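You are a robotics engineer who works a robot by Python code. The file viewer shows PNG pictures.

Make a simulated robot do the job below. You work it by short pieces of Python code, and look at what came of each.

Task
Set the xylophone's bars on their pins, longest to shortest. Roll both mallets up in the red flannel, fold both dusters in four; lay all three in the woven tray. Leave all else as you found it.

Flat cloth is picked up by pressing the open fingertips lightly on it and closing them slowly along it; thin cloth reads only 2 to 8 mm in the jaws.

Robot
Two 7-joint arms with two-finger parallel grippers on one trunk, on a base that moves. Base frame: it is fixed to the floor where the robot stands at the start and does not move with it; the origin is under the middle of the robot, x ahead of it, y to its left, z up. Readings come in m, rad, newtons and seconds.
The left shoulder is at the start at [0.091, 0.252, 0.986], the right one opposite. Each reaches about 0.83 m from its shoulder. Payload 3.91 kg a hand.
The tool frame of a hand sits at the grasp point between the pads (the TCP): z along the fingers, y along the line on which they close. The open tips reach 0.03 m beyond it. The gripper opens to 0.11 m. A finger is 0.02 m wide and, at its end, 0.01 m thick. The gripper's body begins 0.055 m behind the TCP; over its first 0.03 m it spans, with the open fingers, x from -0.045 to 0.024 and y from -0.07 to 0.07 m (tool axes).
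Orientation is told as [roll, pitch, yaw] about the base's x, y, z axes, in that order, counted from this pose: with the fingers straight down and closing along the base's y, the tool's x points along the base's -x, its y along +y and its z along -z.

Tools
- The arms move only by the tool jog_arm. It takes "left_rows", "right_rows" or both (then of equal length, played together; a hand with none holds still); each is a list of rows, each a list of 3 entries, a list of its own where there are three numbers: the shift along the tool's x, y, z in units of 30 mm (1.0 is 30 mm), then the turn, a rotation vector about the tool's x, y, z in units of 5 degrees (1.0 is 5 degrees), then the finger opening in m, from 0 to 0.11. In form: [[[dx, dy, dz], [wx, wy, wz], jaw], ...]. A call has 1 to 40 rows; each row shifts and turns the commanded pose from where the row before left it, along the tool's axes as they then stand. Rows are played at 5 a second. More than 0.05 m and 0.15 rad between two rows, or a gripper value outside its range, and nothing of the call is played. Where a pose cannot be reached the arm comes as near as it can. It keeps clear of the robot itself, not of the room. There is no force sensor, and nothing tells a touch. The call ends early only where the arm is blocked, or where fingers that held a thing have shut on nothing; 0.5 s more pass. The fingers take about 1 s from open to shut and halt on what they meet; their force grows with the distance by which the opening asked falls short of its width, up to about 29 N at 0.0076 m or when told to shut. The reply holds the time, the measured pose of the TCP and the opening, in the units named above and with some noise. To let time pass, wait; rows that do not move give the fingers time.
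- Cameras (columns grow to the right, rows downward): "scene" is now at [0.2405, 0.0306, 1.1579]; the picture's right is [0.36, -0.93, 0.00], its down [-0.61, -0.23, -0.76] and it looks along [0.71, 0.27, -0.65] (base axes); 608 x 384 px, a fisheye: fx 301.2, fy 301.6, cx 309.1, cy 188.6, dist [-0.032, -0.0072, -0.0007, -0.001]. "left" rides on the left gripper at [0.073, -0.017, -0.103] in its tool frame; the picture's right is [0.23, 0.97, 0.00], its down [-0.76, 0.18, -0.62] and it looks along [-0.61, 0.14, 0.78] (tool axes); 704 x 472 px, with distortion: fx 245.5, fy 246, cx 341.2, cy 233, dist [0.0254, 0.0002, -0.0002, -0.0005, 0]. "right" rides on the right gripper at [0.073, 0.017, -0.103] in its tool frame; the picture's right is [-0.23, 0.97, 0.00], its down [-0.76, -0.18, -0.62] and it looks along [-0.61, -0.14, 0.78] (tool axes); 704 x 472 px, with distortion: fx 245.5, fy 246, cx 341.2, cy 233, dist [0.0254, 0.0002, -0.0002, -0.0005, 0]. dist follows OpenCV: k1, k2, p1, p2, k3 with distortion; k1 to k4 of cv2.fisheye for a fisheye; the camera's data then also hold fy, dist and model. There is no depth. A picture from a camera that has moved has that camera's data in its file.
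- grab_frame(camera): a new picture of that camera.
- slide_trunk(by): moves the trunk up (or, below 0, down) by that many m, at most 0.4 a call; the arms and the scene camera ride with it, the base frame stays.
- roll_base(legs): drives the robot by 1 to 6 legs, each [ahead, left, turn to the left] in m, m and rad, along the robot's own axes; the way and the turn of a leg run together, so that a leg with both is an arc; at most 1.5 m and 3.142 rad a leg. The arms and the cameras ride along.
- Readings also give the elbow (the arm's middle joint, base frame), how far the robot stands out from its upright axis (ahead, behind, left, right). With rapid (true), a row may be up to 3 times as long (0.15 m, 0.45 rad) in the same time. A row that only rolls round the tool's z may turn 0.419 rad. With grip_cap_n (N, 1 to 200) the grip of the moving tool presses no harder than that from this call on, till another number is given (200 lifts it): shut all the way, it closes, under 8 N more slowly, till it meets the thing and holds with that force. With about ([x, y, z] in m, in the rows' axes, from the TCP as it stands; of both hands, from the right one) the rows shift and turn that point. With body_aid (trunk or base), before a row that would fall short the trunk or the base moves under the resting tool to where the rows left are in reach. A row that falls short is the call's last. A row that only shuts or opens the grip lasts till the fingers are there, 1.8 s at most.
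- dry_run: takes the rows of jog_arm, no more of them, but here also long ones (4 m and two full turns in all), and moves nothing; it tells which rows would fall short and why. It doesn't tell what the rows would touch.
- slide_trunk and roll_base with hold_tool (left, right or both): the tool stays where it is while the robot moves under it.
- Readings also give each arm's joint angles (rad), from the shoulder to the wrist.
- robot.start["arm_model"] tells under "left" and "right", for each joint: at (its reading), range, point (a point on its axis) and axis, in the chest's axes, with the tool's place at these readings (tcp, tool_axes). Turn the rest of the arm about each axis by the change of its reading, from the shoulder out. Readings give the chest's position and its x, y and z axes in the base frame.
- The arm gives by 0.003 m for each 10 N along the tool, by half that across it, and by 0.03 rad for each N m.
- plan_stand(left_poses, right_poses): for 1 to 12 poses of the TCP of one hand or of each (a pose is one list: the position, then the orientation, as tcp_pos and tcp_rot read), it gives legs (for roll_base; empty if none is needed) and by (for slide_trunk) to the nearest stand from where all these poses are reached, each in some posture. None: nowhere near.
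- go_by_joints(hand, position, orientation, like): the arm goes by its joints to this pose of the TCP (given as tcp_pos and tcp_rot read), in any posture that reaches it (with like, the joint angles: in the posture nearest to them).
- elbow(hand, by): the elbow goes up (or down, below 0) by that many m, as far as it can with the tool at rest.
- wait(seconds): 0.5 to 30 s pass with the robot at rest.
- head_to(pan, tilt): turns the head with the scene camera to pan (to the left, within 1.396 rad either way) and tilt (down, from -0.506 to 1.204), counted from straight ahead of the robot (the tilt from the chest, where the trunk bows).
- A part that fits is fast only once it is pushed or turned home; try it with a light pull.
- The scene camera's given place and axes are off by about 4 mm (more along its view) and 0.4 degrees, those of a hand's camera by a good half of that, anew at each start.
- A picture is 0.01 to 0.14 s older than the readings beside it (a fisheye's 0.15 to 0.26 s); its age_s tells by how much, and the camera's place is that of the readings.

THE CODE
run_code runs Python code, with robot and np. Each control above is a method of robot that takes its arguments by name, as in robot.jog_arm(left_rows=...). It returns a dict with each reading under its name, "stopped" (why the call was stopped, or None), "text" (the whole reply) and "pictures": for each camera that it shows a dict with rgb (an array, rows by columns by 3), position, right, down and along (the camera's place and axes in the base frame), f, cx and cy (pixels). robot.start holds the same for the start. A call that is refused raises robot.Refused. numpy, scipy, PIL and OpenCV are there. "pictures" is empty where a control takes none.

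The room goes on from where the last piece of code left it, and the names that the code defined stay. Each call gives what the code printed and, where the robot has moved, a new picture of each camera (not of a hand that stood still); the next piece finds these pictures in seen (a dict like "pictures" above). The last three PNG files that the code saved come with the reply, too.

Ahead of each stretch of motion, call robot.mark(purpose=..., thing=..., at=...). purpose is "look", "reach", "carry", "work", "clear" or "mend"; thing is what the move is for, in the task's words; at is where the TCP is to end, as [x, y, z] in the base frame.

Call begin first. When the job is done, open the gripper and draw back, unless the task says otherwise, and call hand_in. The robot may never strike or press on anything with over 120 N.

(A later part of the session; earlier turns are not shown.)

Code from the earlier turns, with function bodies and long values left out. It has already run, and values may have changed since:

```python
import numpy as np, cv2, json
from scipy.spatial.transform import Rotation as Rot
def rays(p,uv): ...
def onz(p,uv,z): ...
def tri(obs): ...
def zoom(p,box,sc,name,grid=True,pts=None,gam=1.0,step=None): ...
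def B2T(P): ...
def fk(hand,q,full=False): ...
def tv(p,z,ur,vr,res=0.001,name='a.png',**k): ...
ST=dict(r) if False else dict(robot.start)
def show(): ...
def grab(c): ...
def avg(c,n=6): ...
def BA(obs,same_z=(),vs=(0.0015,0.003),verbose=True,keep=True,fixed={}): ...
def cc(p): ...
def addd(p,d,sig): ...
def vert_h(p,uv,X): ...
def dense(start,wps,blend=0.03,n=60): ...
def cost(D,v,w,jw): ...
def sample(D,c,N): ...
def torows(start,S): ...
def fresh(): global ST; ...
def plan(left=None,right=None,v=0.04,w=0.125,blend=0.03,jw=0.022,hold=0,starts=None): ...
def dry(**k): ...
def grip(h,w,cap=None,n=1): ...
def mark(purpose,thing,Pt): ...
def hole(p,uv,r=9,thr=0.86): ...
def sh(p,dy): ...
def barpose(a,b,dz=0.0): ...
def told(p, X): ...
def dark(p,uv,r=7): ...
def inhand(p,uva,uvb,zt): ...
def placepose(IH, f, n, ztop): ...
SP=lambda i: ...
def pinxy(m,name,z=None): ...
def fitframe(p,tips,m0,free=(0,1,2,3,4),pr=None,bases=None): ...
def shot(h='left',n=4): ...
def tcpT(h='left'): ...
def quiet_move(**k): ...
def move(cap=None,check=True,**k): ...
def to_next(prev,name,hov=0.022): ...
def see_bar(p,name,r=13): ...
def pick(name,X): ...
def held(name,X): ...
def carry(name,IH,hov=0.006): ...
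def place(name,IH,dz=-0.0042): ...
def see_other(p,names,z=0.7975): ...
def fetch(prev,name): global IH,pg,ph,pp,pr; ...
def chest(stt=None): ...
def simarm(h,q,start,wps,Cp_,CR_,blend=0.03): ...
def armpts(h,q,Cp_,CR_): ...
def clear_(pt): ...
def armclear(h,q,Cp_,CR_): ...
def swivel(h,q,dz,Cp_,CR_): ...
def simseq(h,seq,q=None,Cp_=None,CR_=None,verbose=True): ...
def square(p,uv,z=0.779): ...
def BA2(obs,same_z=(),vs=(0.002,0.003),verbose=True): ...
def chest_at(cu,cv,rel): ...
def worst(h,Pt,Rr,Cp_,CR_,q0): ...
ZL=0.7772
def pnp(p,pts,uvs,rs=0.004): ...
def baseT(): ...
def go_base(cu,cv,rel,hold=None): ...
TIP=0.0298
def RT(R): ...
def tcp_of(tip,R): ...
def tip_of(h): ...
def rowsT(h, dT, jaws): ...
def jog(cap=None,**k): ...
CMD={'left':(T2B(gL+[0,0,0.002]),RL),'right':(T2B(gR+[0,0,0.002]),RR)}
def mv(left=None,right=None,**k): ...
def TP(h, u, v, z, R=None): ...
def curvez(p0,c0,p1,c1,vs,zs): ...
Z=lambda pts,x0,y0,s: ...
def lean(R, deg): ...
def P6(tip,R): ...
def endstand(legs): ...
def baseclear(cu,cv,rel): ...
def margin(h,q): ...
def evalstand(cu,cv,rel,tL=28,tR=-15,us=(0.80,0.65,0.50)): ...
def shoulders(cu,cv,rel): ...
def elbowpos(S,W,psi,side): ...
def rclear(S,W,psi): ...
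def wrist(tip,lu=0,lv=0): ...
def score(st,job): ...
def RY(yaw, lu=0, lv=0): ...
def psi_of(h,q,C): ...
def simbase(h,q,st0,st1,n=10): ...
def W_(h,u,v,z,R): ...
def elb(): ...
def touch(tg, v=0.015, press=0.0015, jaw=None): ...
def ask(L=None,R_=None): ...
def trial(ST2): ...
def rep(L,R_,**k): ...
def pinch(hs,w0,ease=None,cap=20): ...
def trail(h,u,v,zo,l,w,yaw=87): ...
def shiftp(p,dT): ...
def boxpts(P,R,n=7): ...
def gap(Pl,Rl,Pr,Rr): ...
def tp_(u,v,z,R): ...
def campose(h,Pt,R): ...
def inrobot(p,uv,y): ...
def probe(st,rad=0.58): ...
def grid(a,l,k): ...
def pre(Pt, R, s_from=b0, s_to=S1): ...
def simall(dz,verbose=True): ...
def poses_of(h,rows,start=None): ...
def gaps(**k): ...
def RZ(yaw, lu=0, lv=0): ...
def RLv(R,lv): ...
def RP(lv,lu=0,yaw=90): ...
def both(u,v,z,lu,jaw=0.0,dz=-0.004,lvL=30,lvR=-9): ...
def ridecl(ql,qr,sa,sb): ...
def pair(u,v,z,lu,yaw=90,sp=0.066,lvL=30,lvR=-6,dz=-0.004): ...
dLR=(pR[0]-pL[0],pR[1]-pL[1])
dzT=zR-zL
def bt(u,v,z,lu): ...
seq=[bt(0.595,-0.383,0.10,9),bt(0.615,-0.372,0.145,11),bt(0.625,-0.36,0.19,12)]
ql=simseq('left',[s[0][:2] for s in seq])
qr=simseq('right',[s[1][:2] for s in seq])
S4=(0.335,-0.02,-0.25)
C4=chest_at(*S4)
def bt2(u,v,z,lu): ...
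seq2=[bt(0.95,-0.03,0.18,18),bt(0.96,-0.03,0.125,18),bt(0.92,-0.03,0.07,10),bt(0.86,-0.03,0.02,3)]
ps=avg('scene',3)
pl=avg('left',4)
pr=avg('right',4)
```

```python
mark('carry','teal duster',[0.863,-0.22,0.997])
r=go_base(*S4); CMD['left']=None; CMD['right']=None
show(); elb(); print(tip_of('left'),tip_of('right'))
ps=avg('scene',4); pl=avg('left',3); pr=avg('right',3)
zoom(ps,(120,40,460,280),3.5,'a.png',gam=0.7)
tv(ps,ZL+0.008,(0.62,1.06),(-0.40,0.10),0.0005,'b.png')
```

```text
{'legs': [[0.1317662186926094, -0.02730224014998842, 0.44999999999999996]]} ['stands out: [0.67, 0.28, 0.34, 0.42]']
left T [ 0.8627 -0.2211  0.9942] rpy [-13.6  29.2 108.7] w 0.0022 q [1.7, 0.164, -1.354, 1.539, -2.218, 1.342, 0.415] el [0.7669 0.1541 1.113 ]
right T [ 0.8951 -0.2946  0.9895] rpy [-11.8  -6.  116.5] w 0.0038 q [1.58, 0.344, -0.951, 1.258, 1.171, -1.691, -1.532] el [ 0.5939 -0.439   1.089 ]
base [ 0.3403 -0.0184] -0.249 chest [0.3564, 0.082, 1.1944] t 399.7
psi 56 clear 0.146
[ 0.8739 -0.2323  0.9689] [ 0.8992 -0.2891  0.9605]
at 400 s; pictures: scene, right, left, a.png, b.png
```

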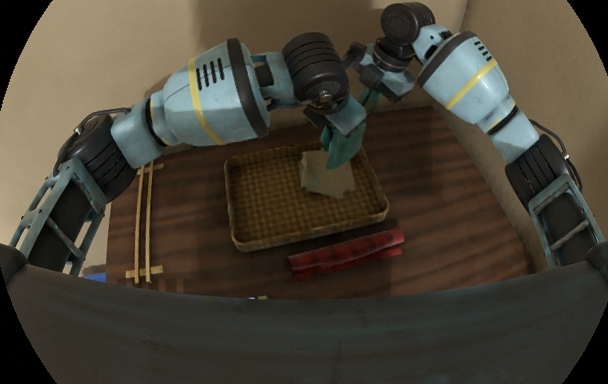

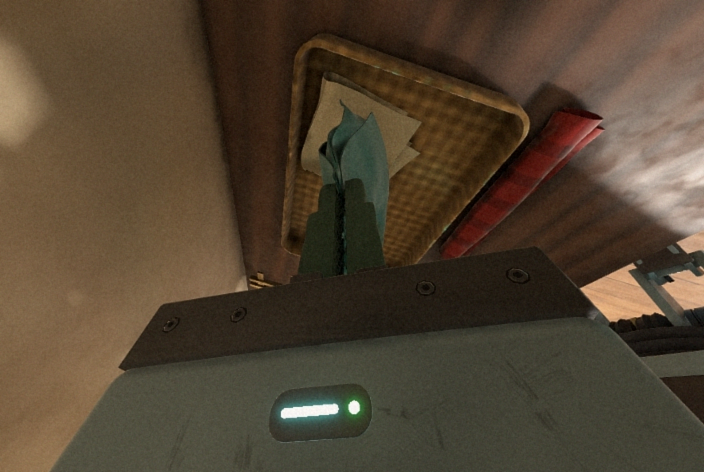

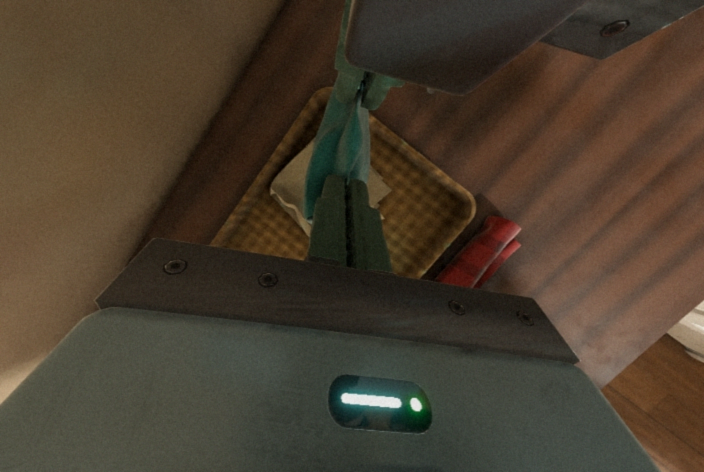

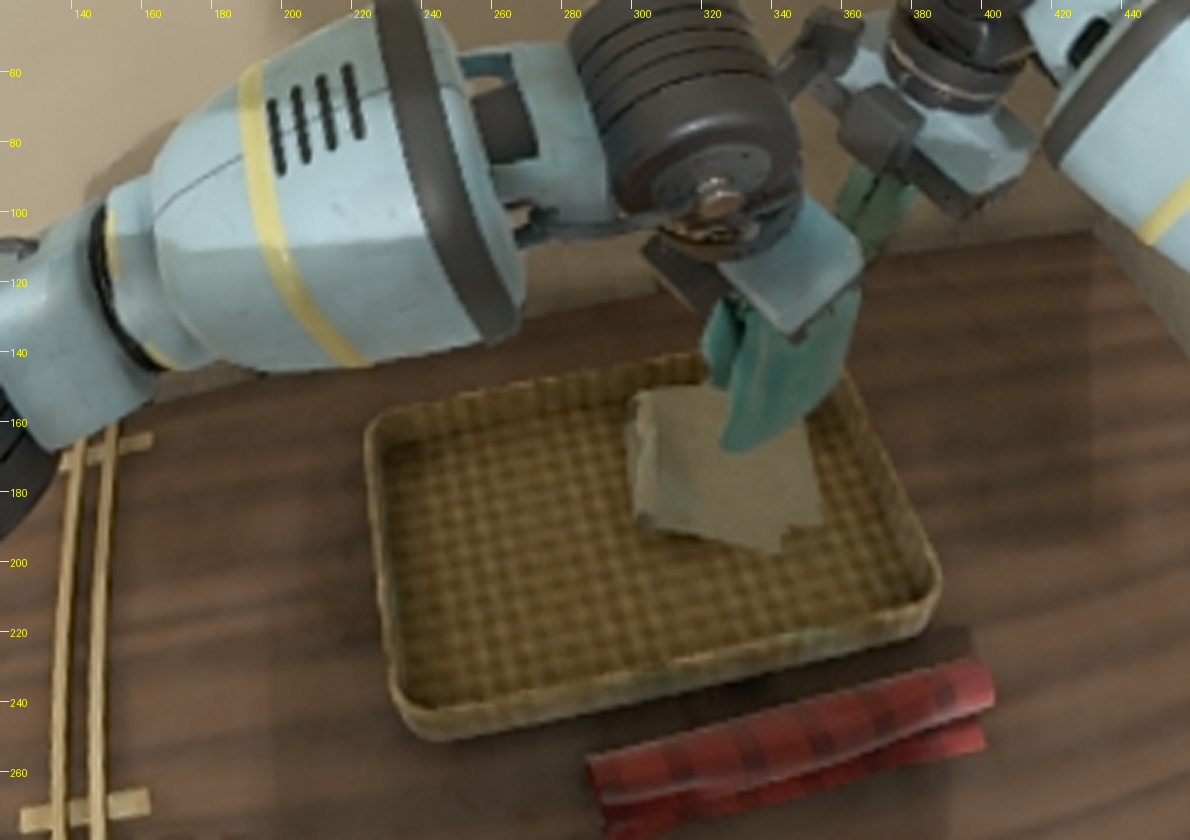

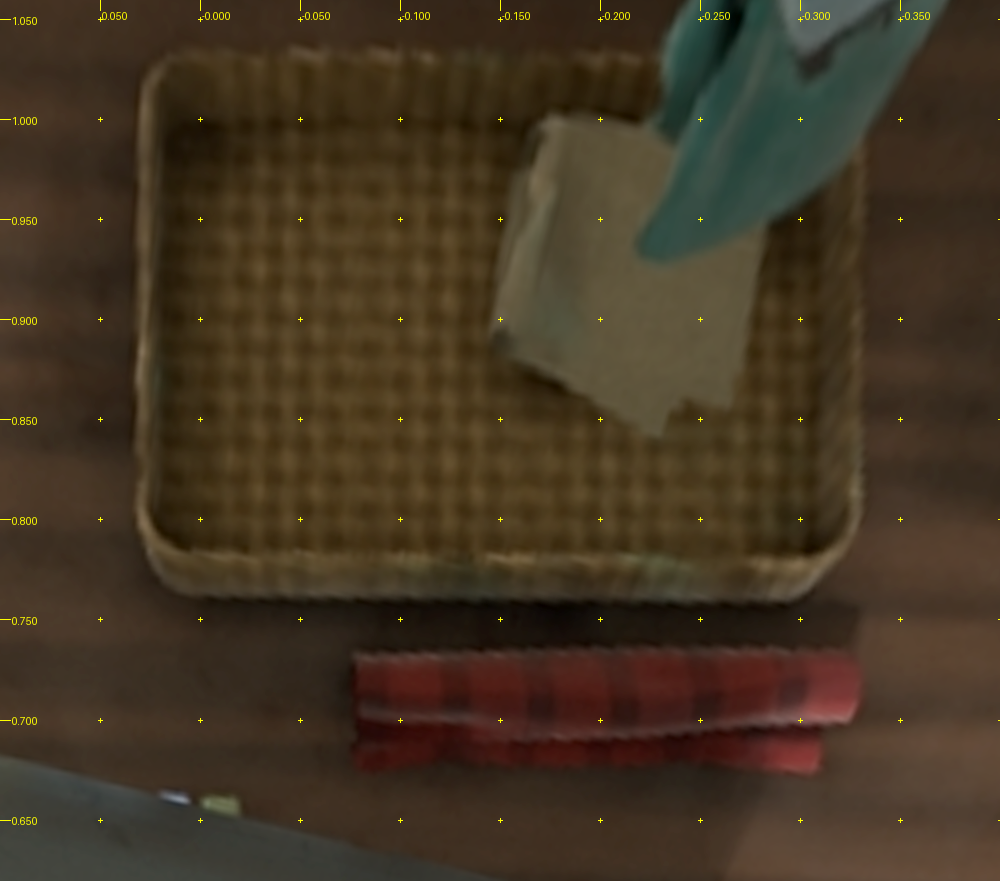

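```python
tv(pr,0.774+0.006,(0.62,1.06),(-0.40,0.10),0.0005,'a.png')
tv(pl,ZL+0.006,(0.62,1.06),(-0.40,0.10),0.0005,'b.png')
tv(pr,0.774+0.045,(0.62,1.06),(-0.40,0.10),0.0005,'c.png')
```

```text
at 400 s; pictures: a.png, b.png, c.png
```

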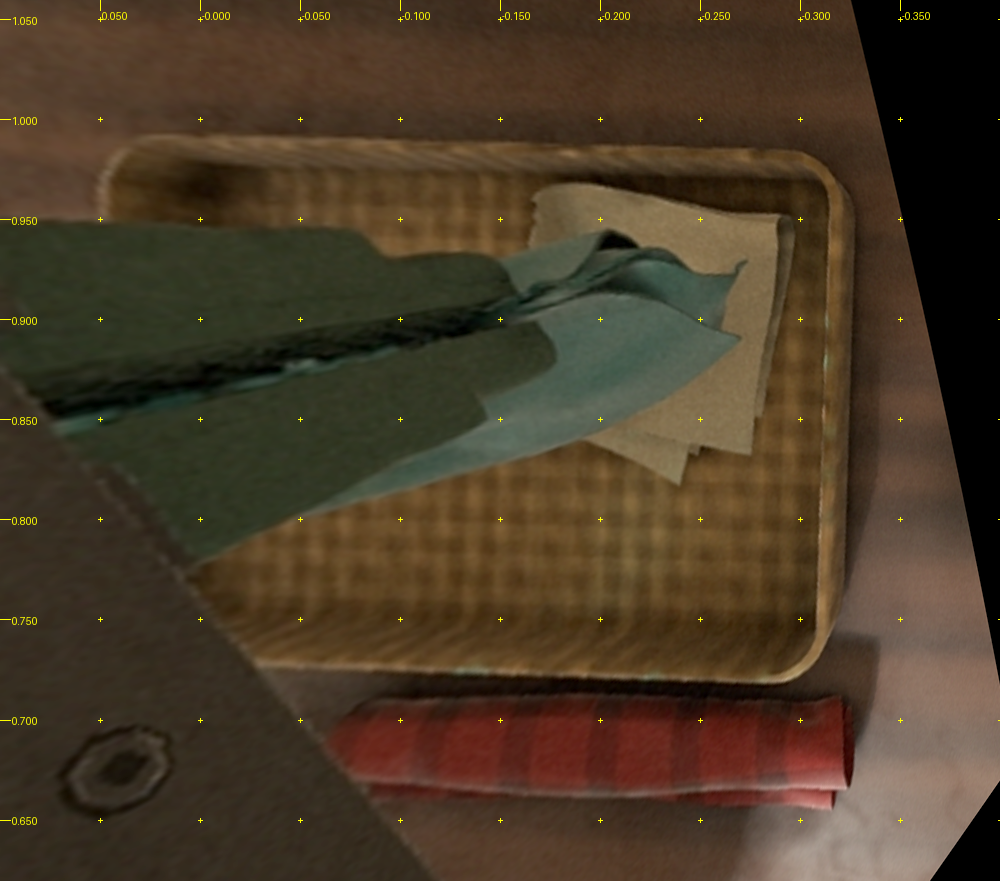

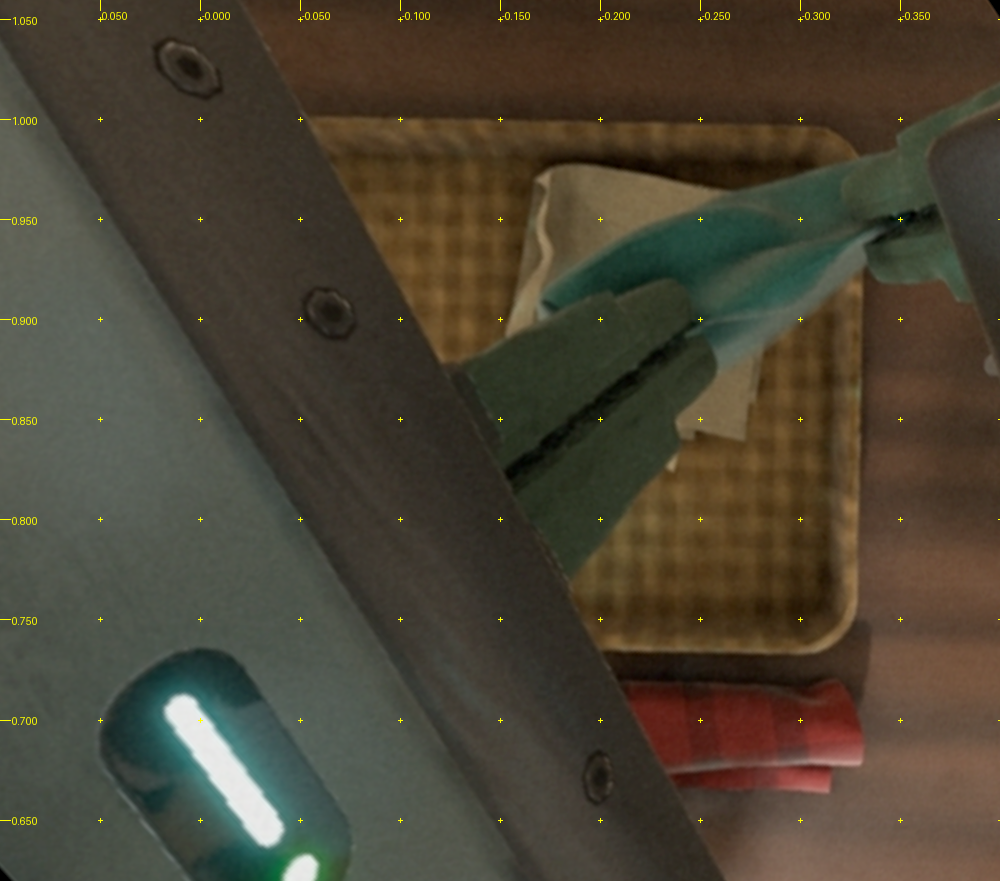

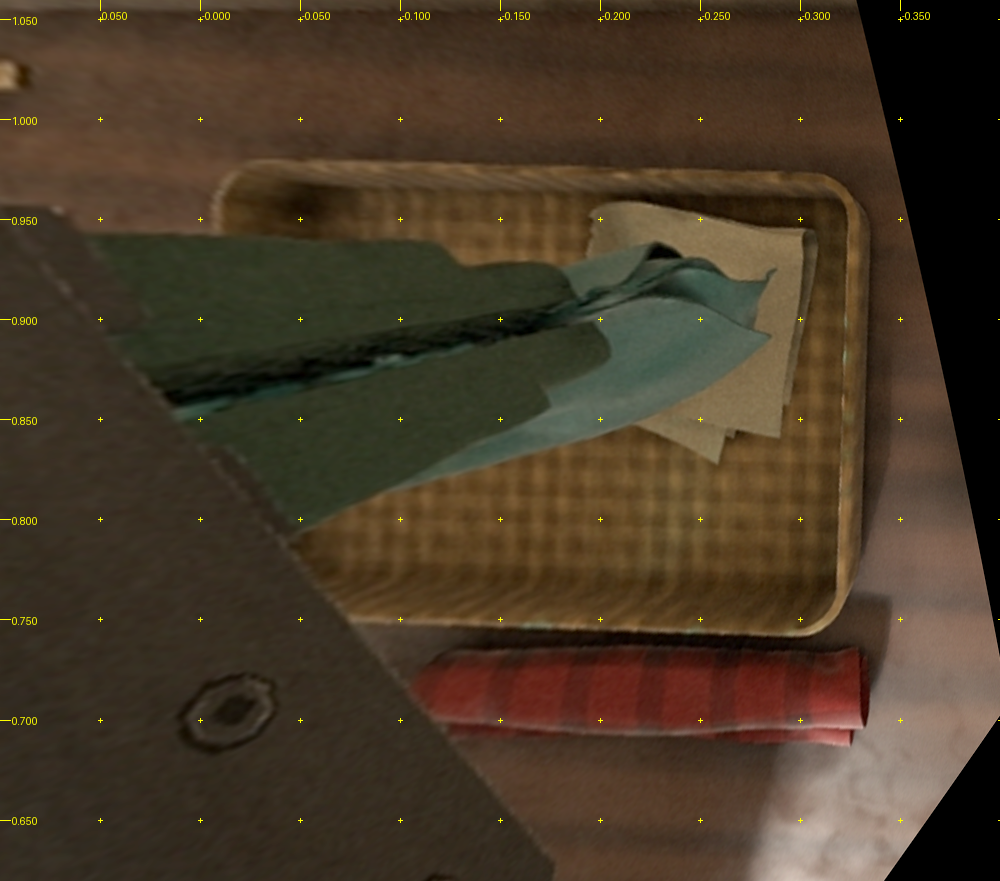

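```python
def btY(u,v,z,lu,yaw=90,jaw=0.0):
    a=RP(30,lu,yaw); b=RP(-6,lu,yaw); e=Rot.from_euler('z',np.radians(yaw-90)).apply([dLR[0],dLR[1],0])
    return (TP('left',u,v,z,a),a,jaw),(TP('right',u+e[0],v+e[1],z+dzT,b),b,jaw)
seq=[btY(0.905,-0.165,0.185,14,107),btY(0.935,-0.10,0.177,16,98),btY(0.958,-0.035,0.165,17,90)]
A,B=gaps(left=[s[0] for s in seq],right=[s[1] for s in seq],v=0.022)
print([round(float(np.linalg.norm((a[0]+a[1][:,2]*TIP)-(b[0]+b[1][:,2]*TIP))),4) for a,b in zip(A,B)])
dry(left=[s[0] for s in seq],right=[s[1] for s in seq],v=0.022);
```

```text
gaps [0.008, 0.007, 0.007, 0.006, 0.006, 0.006, 0.005, 0.005, 0.006, 0.006, 0.007, 0.007, 0.007]
[0.0636, 0.0632, 0.0628, 0.0624, 0.0621, 0.0618, 0.0616, 0.0616, 0.0618, 0.0622, 0.0628, 0.0634, 0.0635]
13 rows: every row is in reach
at 400 s; pictures: scene
```

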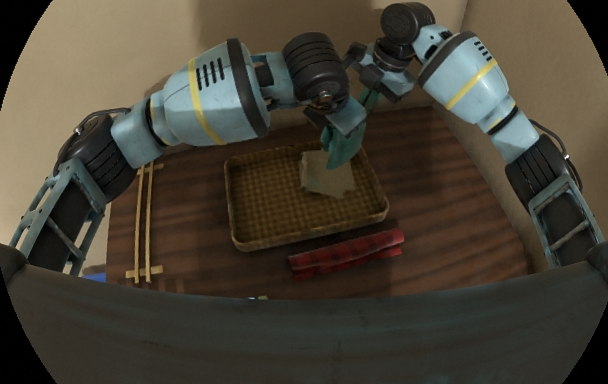

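```python
mark('carry','teal duster',seq[-1][0][0])
r=mv(left=[s[0] for s in seq],right=[s[1] for s in seq],v=0.022)
show(); print(tip_of('left'),tip_of('right'))
ps=avg('scene',4); pl=avg('left',3); pr=avg('right',3)
zoom(ps,(170,60,410,260),5,'a.png',gam=0.7)
tv(pr,0.774+0.006,(0.72,1.06),(-0.30,0.10),0.0004,'b.png')
tv(pl,ZL+0.006,(0.72,1.06),(-0.30,0.10),0.0004,'c.png')
```

```text
left T [ 0.9505 -0.0199  0.9702] rpy [-19.4  28.6  80.4] w 0.0022 q [1.606, 0.723, -1.267, 1.642, -1.831, 1.066, -0.522] el [0.7446 0.3391 1.1071]
right T [ 0.9479 -0.1001  0.964 ] rpy [-17.2  -5.6  91.8] w 0.0038 q [1.6, -0.129, -1.045, 0.96, 0.85, -1.501, -0.929] el [ 0.6395 -0.2881  1.0919]
base [ 0.3404 -0.0185] -0.249 chest [0.3563, 0.0818, 1.1944] t 403.4
[ 0.958  -0.0348  0.9455] [ 0.9566 -0.097   0.9357]
at 404 s; pictures: scene, right, left, a.png, b.png, c.png
```

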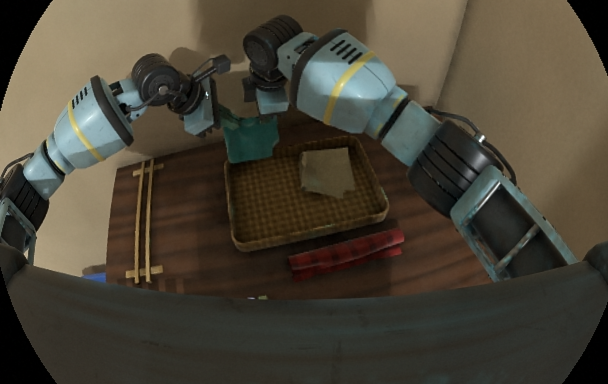

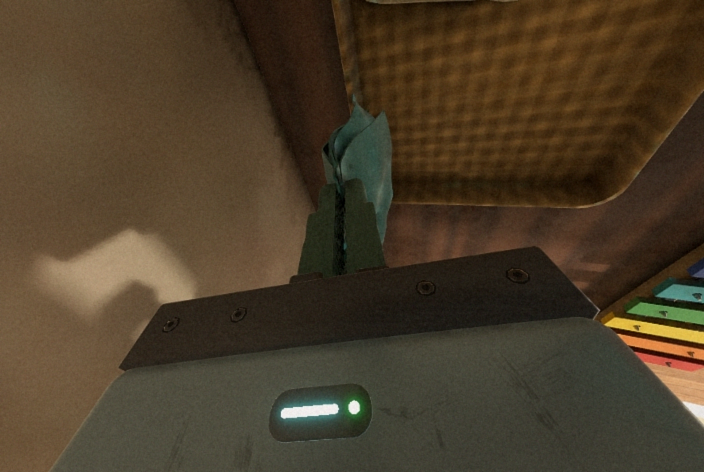

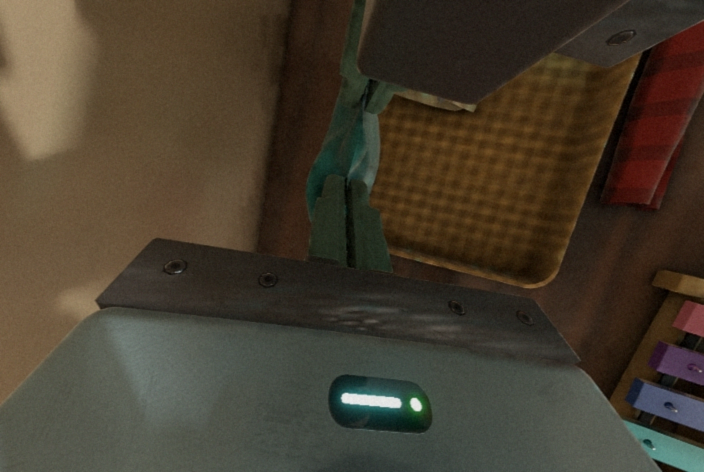

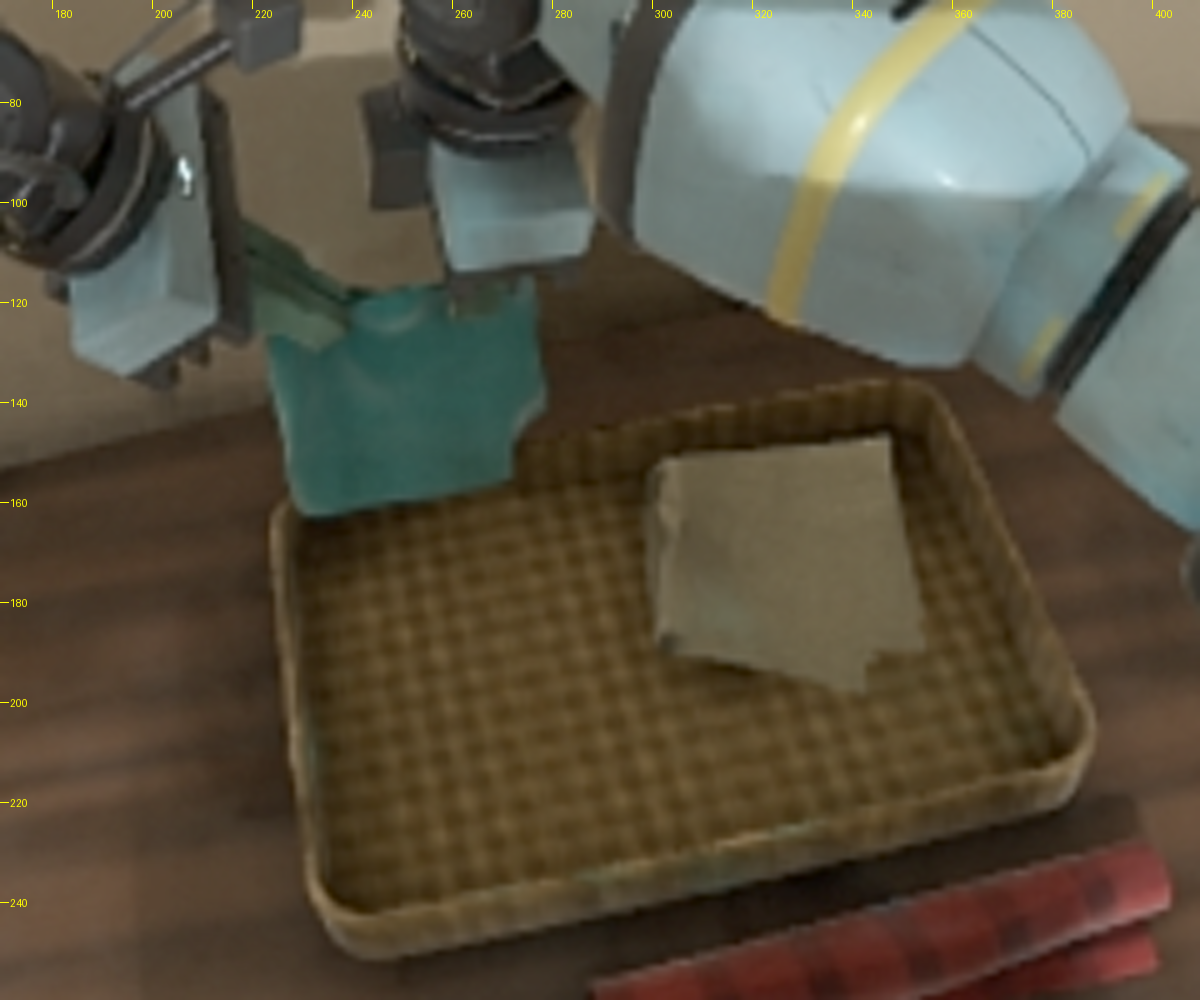

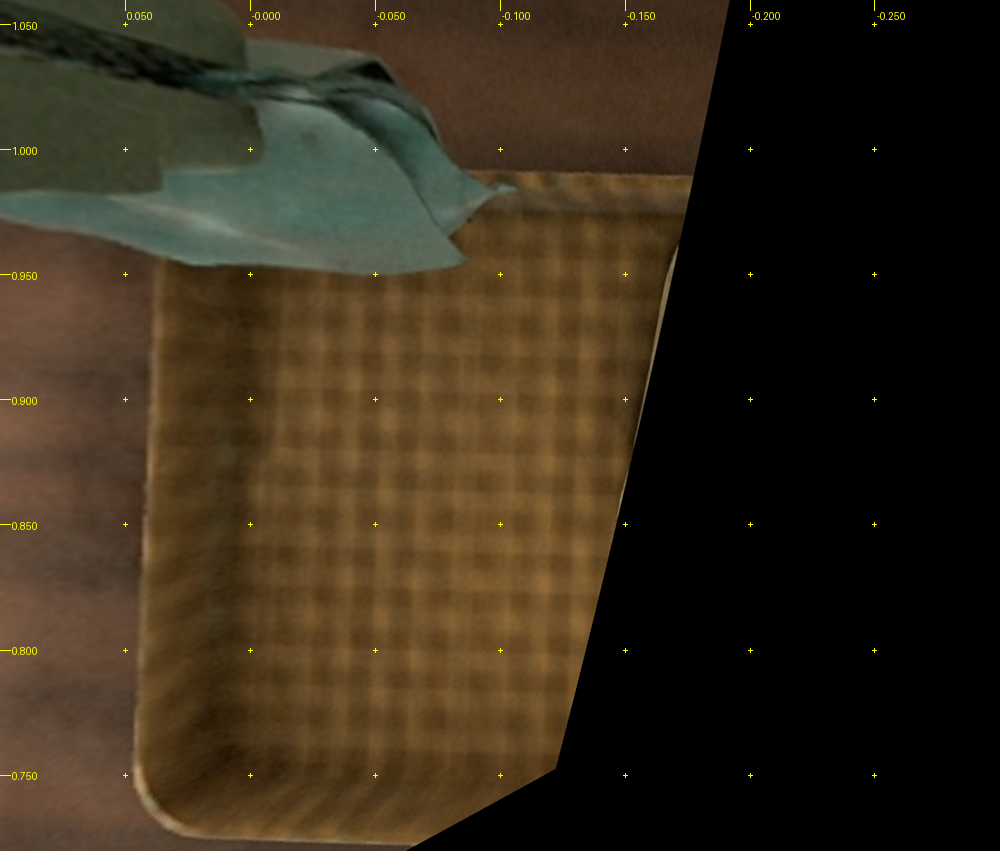

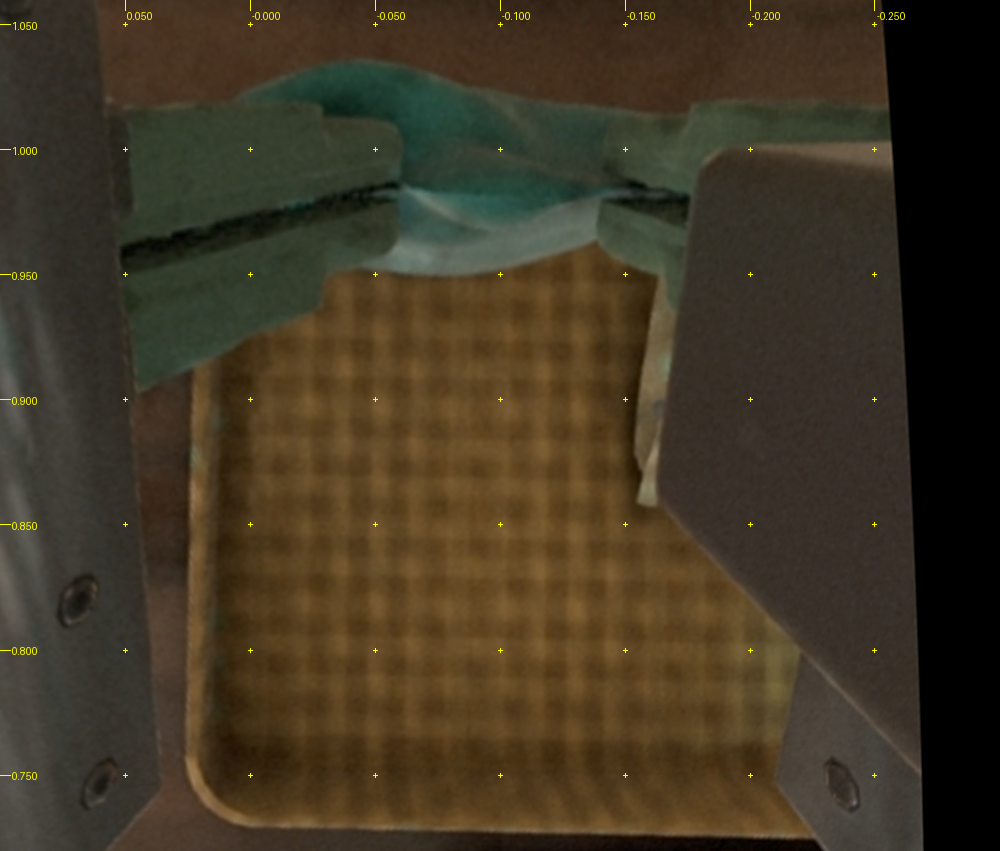

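```python
X,e=tri([(ps,(271.5,155.5)),(pr,(385.5,112))]); print(B2T(X),e)
for px in((230,162.5),(271.5,155.5),(278,139),(223,129)):
    d=rays(ps,px)[0]; o=B2T(ps['position']); dd=B2T(ps['position']+d)-o
    t=(0.965-o[0])/dd[0]; print(px,(o+t*dd).round(3))
for px in((385.5,112),(355,97),(324,147)):
    print(px,[B2T(onz(pr,px,z))[0].round(3) for z in(0.82,0.84,0.86)])
```

```text
[ 0.9464 -0.0994  0.8455] [array([3.7, 1.8]), array([-5.2, 12.1])]
(230, 162.5) [0.965 0.005 0.839]
(271.5, 155.5) [ 0.965 -0.093  0.834]
(278, 139) [ 0.965 -0.112  0.883]
(223, 129) [ 0.965 -0.     0.944]
(385.5, 112) [array([ 0.946, -0.099,  0.82 ]), array([ 0.942, -0.106,  0.84 ]), array([ 0.939, -0.114,  0.86 ])]
(355, 97) [array([ 0.971, -0.115,  0.82 ]), array([ 0.965, -0.121,  0.84 ]), array([ 0.959, -0.127,  0.86 ])]
(324, 147) [array([ 1.014, -0.072,  0.82 ]), array([ 1.004, -0.081,  0.84 ]), array([ 0.995, -0.091,  0.86 ])]
at 404 s; pictures: none, as the robot has not moved
```

```python
seq=[btY(0.956,-0.044,0.124,17),btY(0.944,-0.046,0.102,15),btY(0.904,-0.046,0.062,10),btY(0.869,-0.046,0.032,5),btY(0.852,-0.046,0.017,3)]
mark('carry','teal duster',seq[-1][0][0])
r=mv(left=[s[0] for s in seq],right=[s[1] for s in seq],v=0.012)
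show(); print(tip_of('left'),tip_of('right'))
ps=avg('scene',4); pl=avg('left',3); pr=avg('right',3)
zoom(ps,(170,60,410,260),5,'a.png',gam=0.7)
zoom(pl,(100,0,500,300),3,'b.png',gam=0.7); zoom(pr,(100,60,500,330),3,'c.png',gam=0.7)
```

```text
left T [ 0.8509 -0.0305  0.8241] rpy [-3.3 30.  88.4] w 0.0022 q [1.356, 0.707, -1.37, 1.703, -1.878, 0.934, -0.407] el [0.7173 0.3422 1.041 ]
right T [ 0.8482 -0.1115  0.8173] rpy [-3.3 -6.1 90.4] w 0.0038 q [1.319, 0.007, -1.141, 1.164, 0.876, -1.534, -0.841] el [ 0.5938 -0.3208  1.002 ]
base [ 0.3405 -0.0184] -0.249 chest [0.3563, 0.0818, 1.1942] t 407.9
[ 0.8522 -0.0454  0.7983] [ 0.85   -0.1083  0.7877]
at 408 s; pictures: scene, right, left, a.png, b.png, c.png
```

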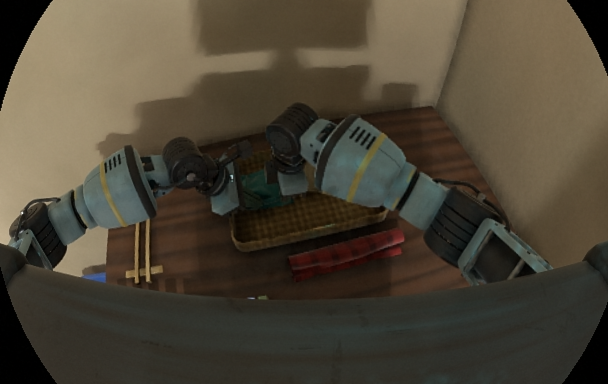

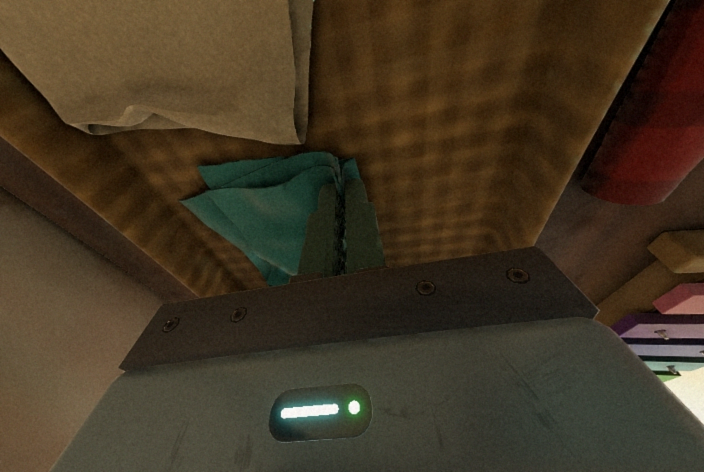

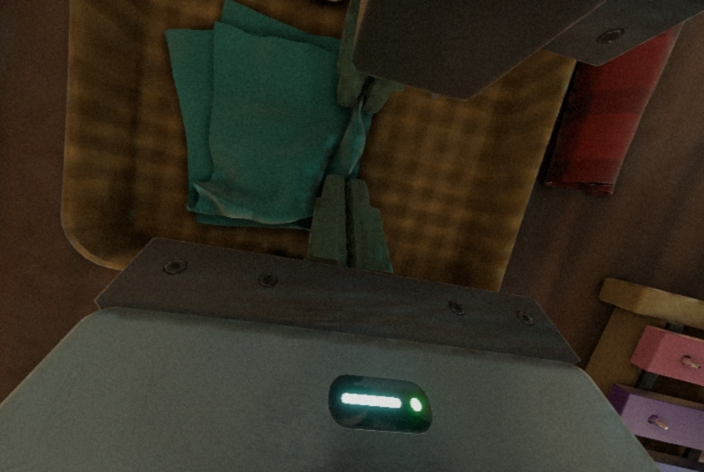

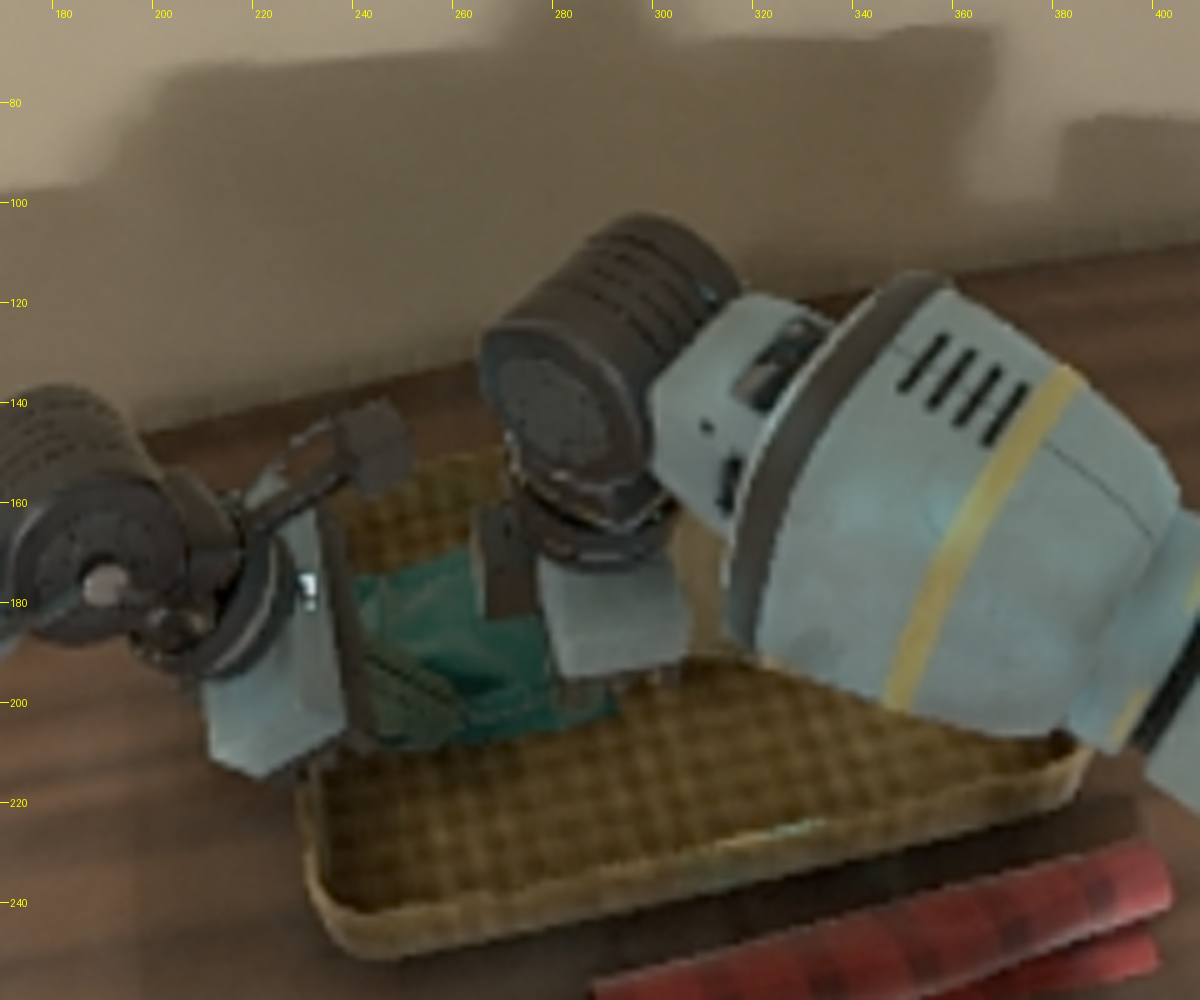

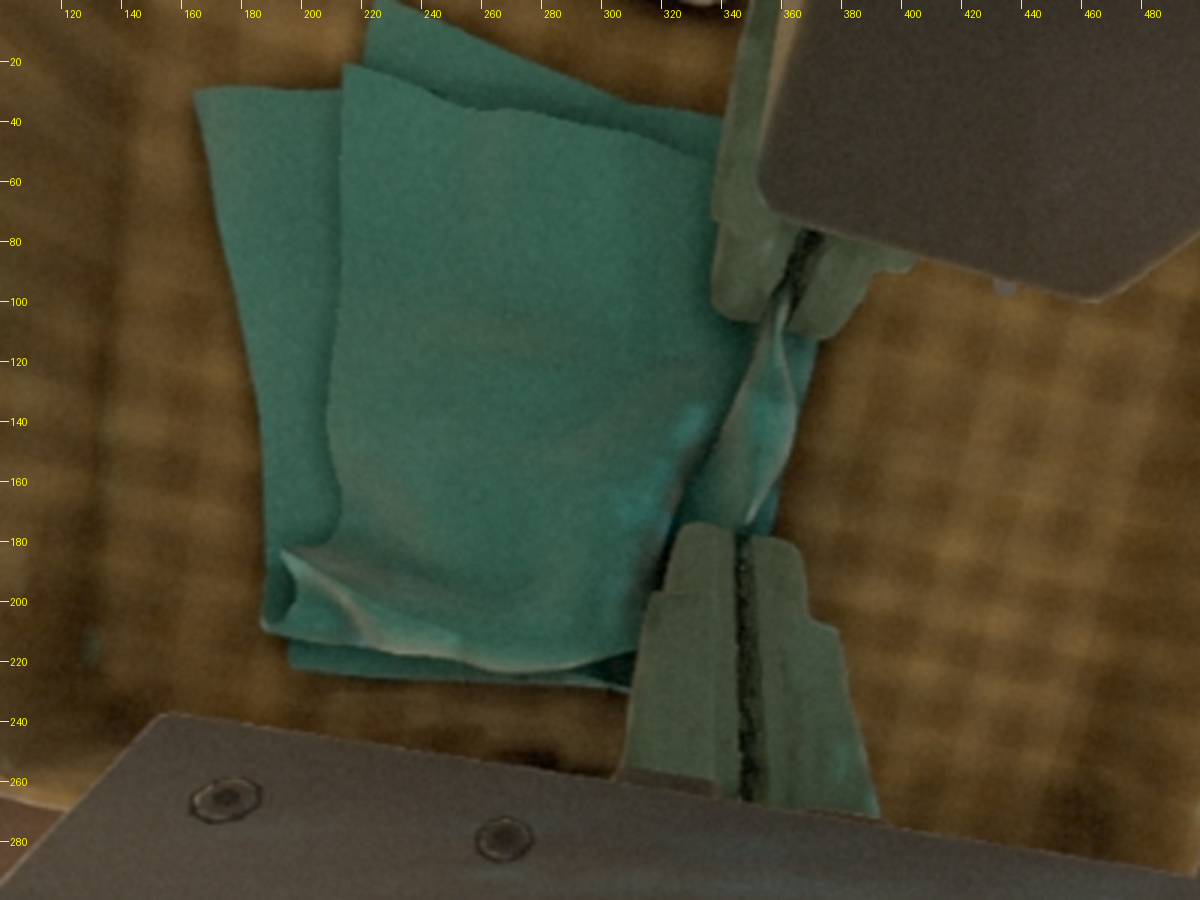

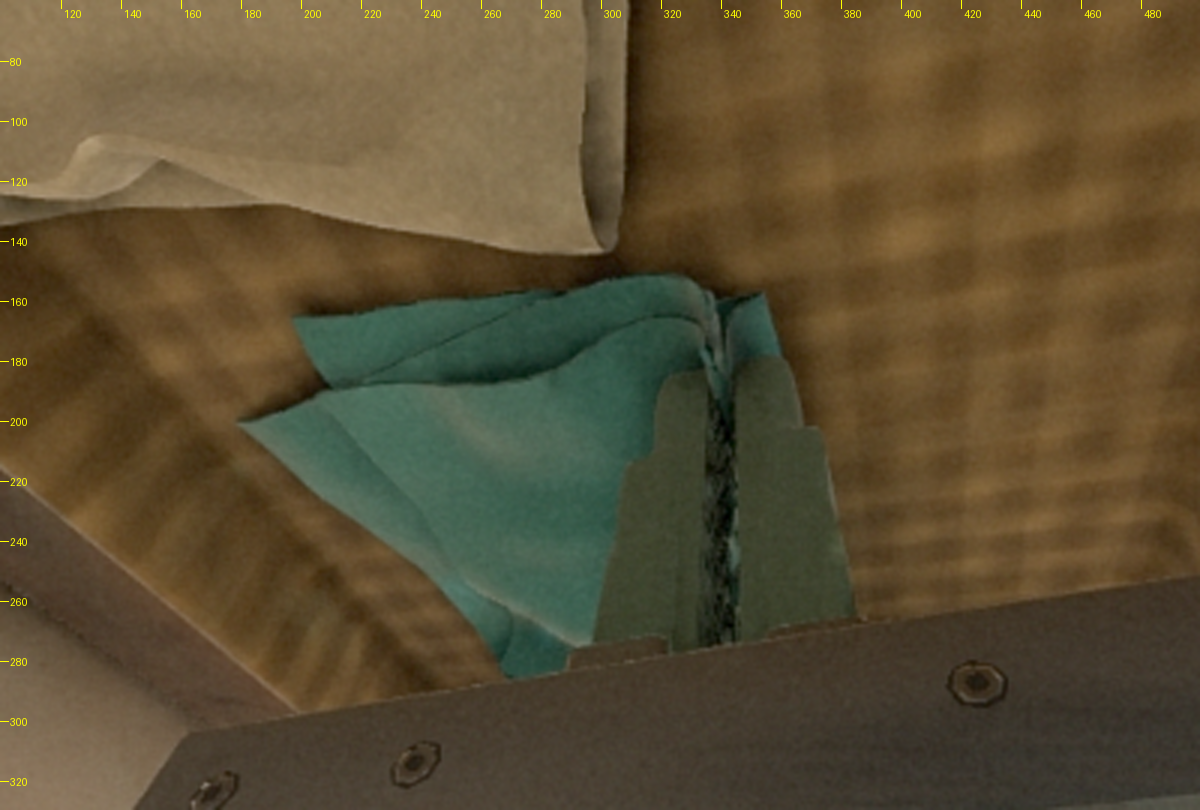

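```python
seq=[btY(0.852,-0.046,0.017,3,90,0.022),btY(0.851,-0.046,0.045,3,90,0.026),btY(0.83,-0.05,0.11,3,90,0.04)]
mark('clear','teal duster',seq[-1][0][0])
r=mv(left=[seq[0][0]],right=[seq[0][1]],jw=0.008)
print(ST['left_gripper_width'],ST['right_gripper_width'])
r=mv(left=[s[0] for s in seq[1:]],right=[s[1] for s in seq[1:]],v=0.018)
show()
ps=avg('scene',4); pl=avg('left',4); pr=avg('right',4)
zoom(ps,(170,100,410,290),5,'a.png',gam=0.7)
tv(pl,ZL+0.009,(0.74,1.02),(-0.26,0.06),0.0003,'b.png')
tv(pr,0.774+0.009,(0.74,1.02),(-0.26,0.06),0.0003,'c.png')
```

```text
0.0205 0.023
left T [ 0.8279 -0.0346  0.9163] rpy [-3.5 30.  88.4] w 0.0394 q [1.487, 0.766, -1.323, 1.923, -1.838, 1.086, -0.234] el [0.7276 0.3558 1.079 ]
right T [ 0.827  -0.1155  0.9106] rpy [-3.  -5.9 90.2] w 0.04 q [1.393, 0.063, -1.065, 1.421, 0.953, -1.763, -0.71] el [ 0.6031 -0.3446  1.024 ]
base [ 0.3405 -0.0184] -0.249 chest [0.3565, 0.0818, 1.1939] t 416.6
at 417 s; pictures: scene, right, left, a.png, b.png, c.png
```

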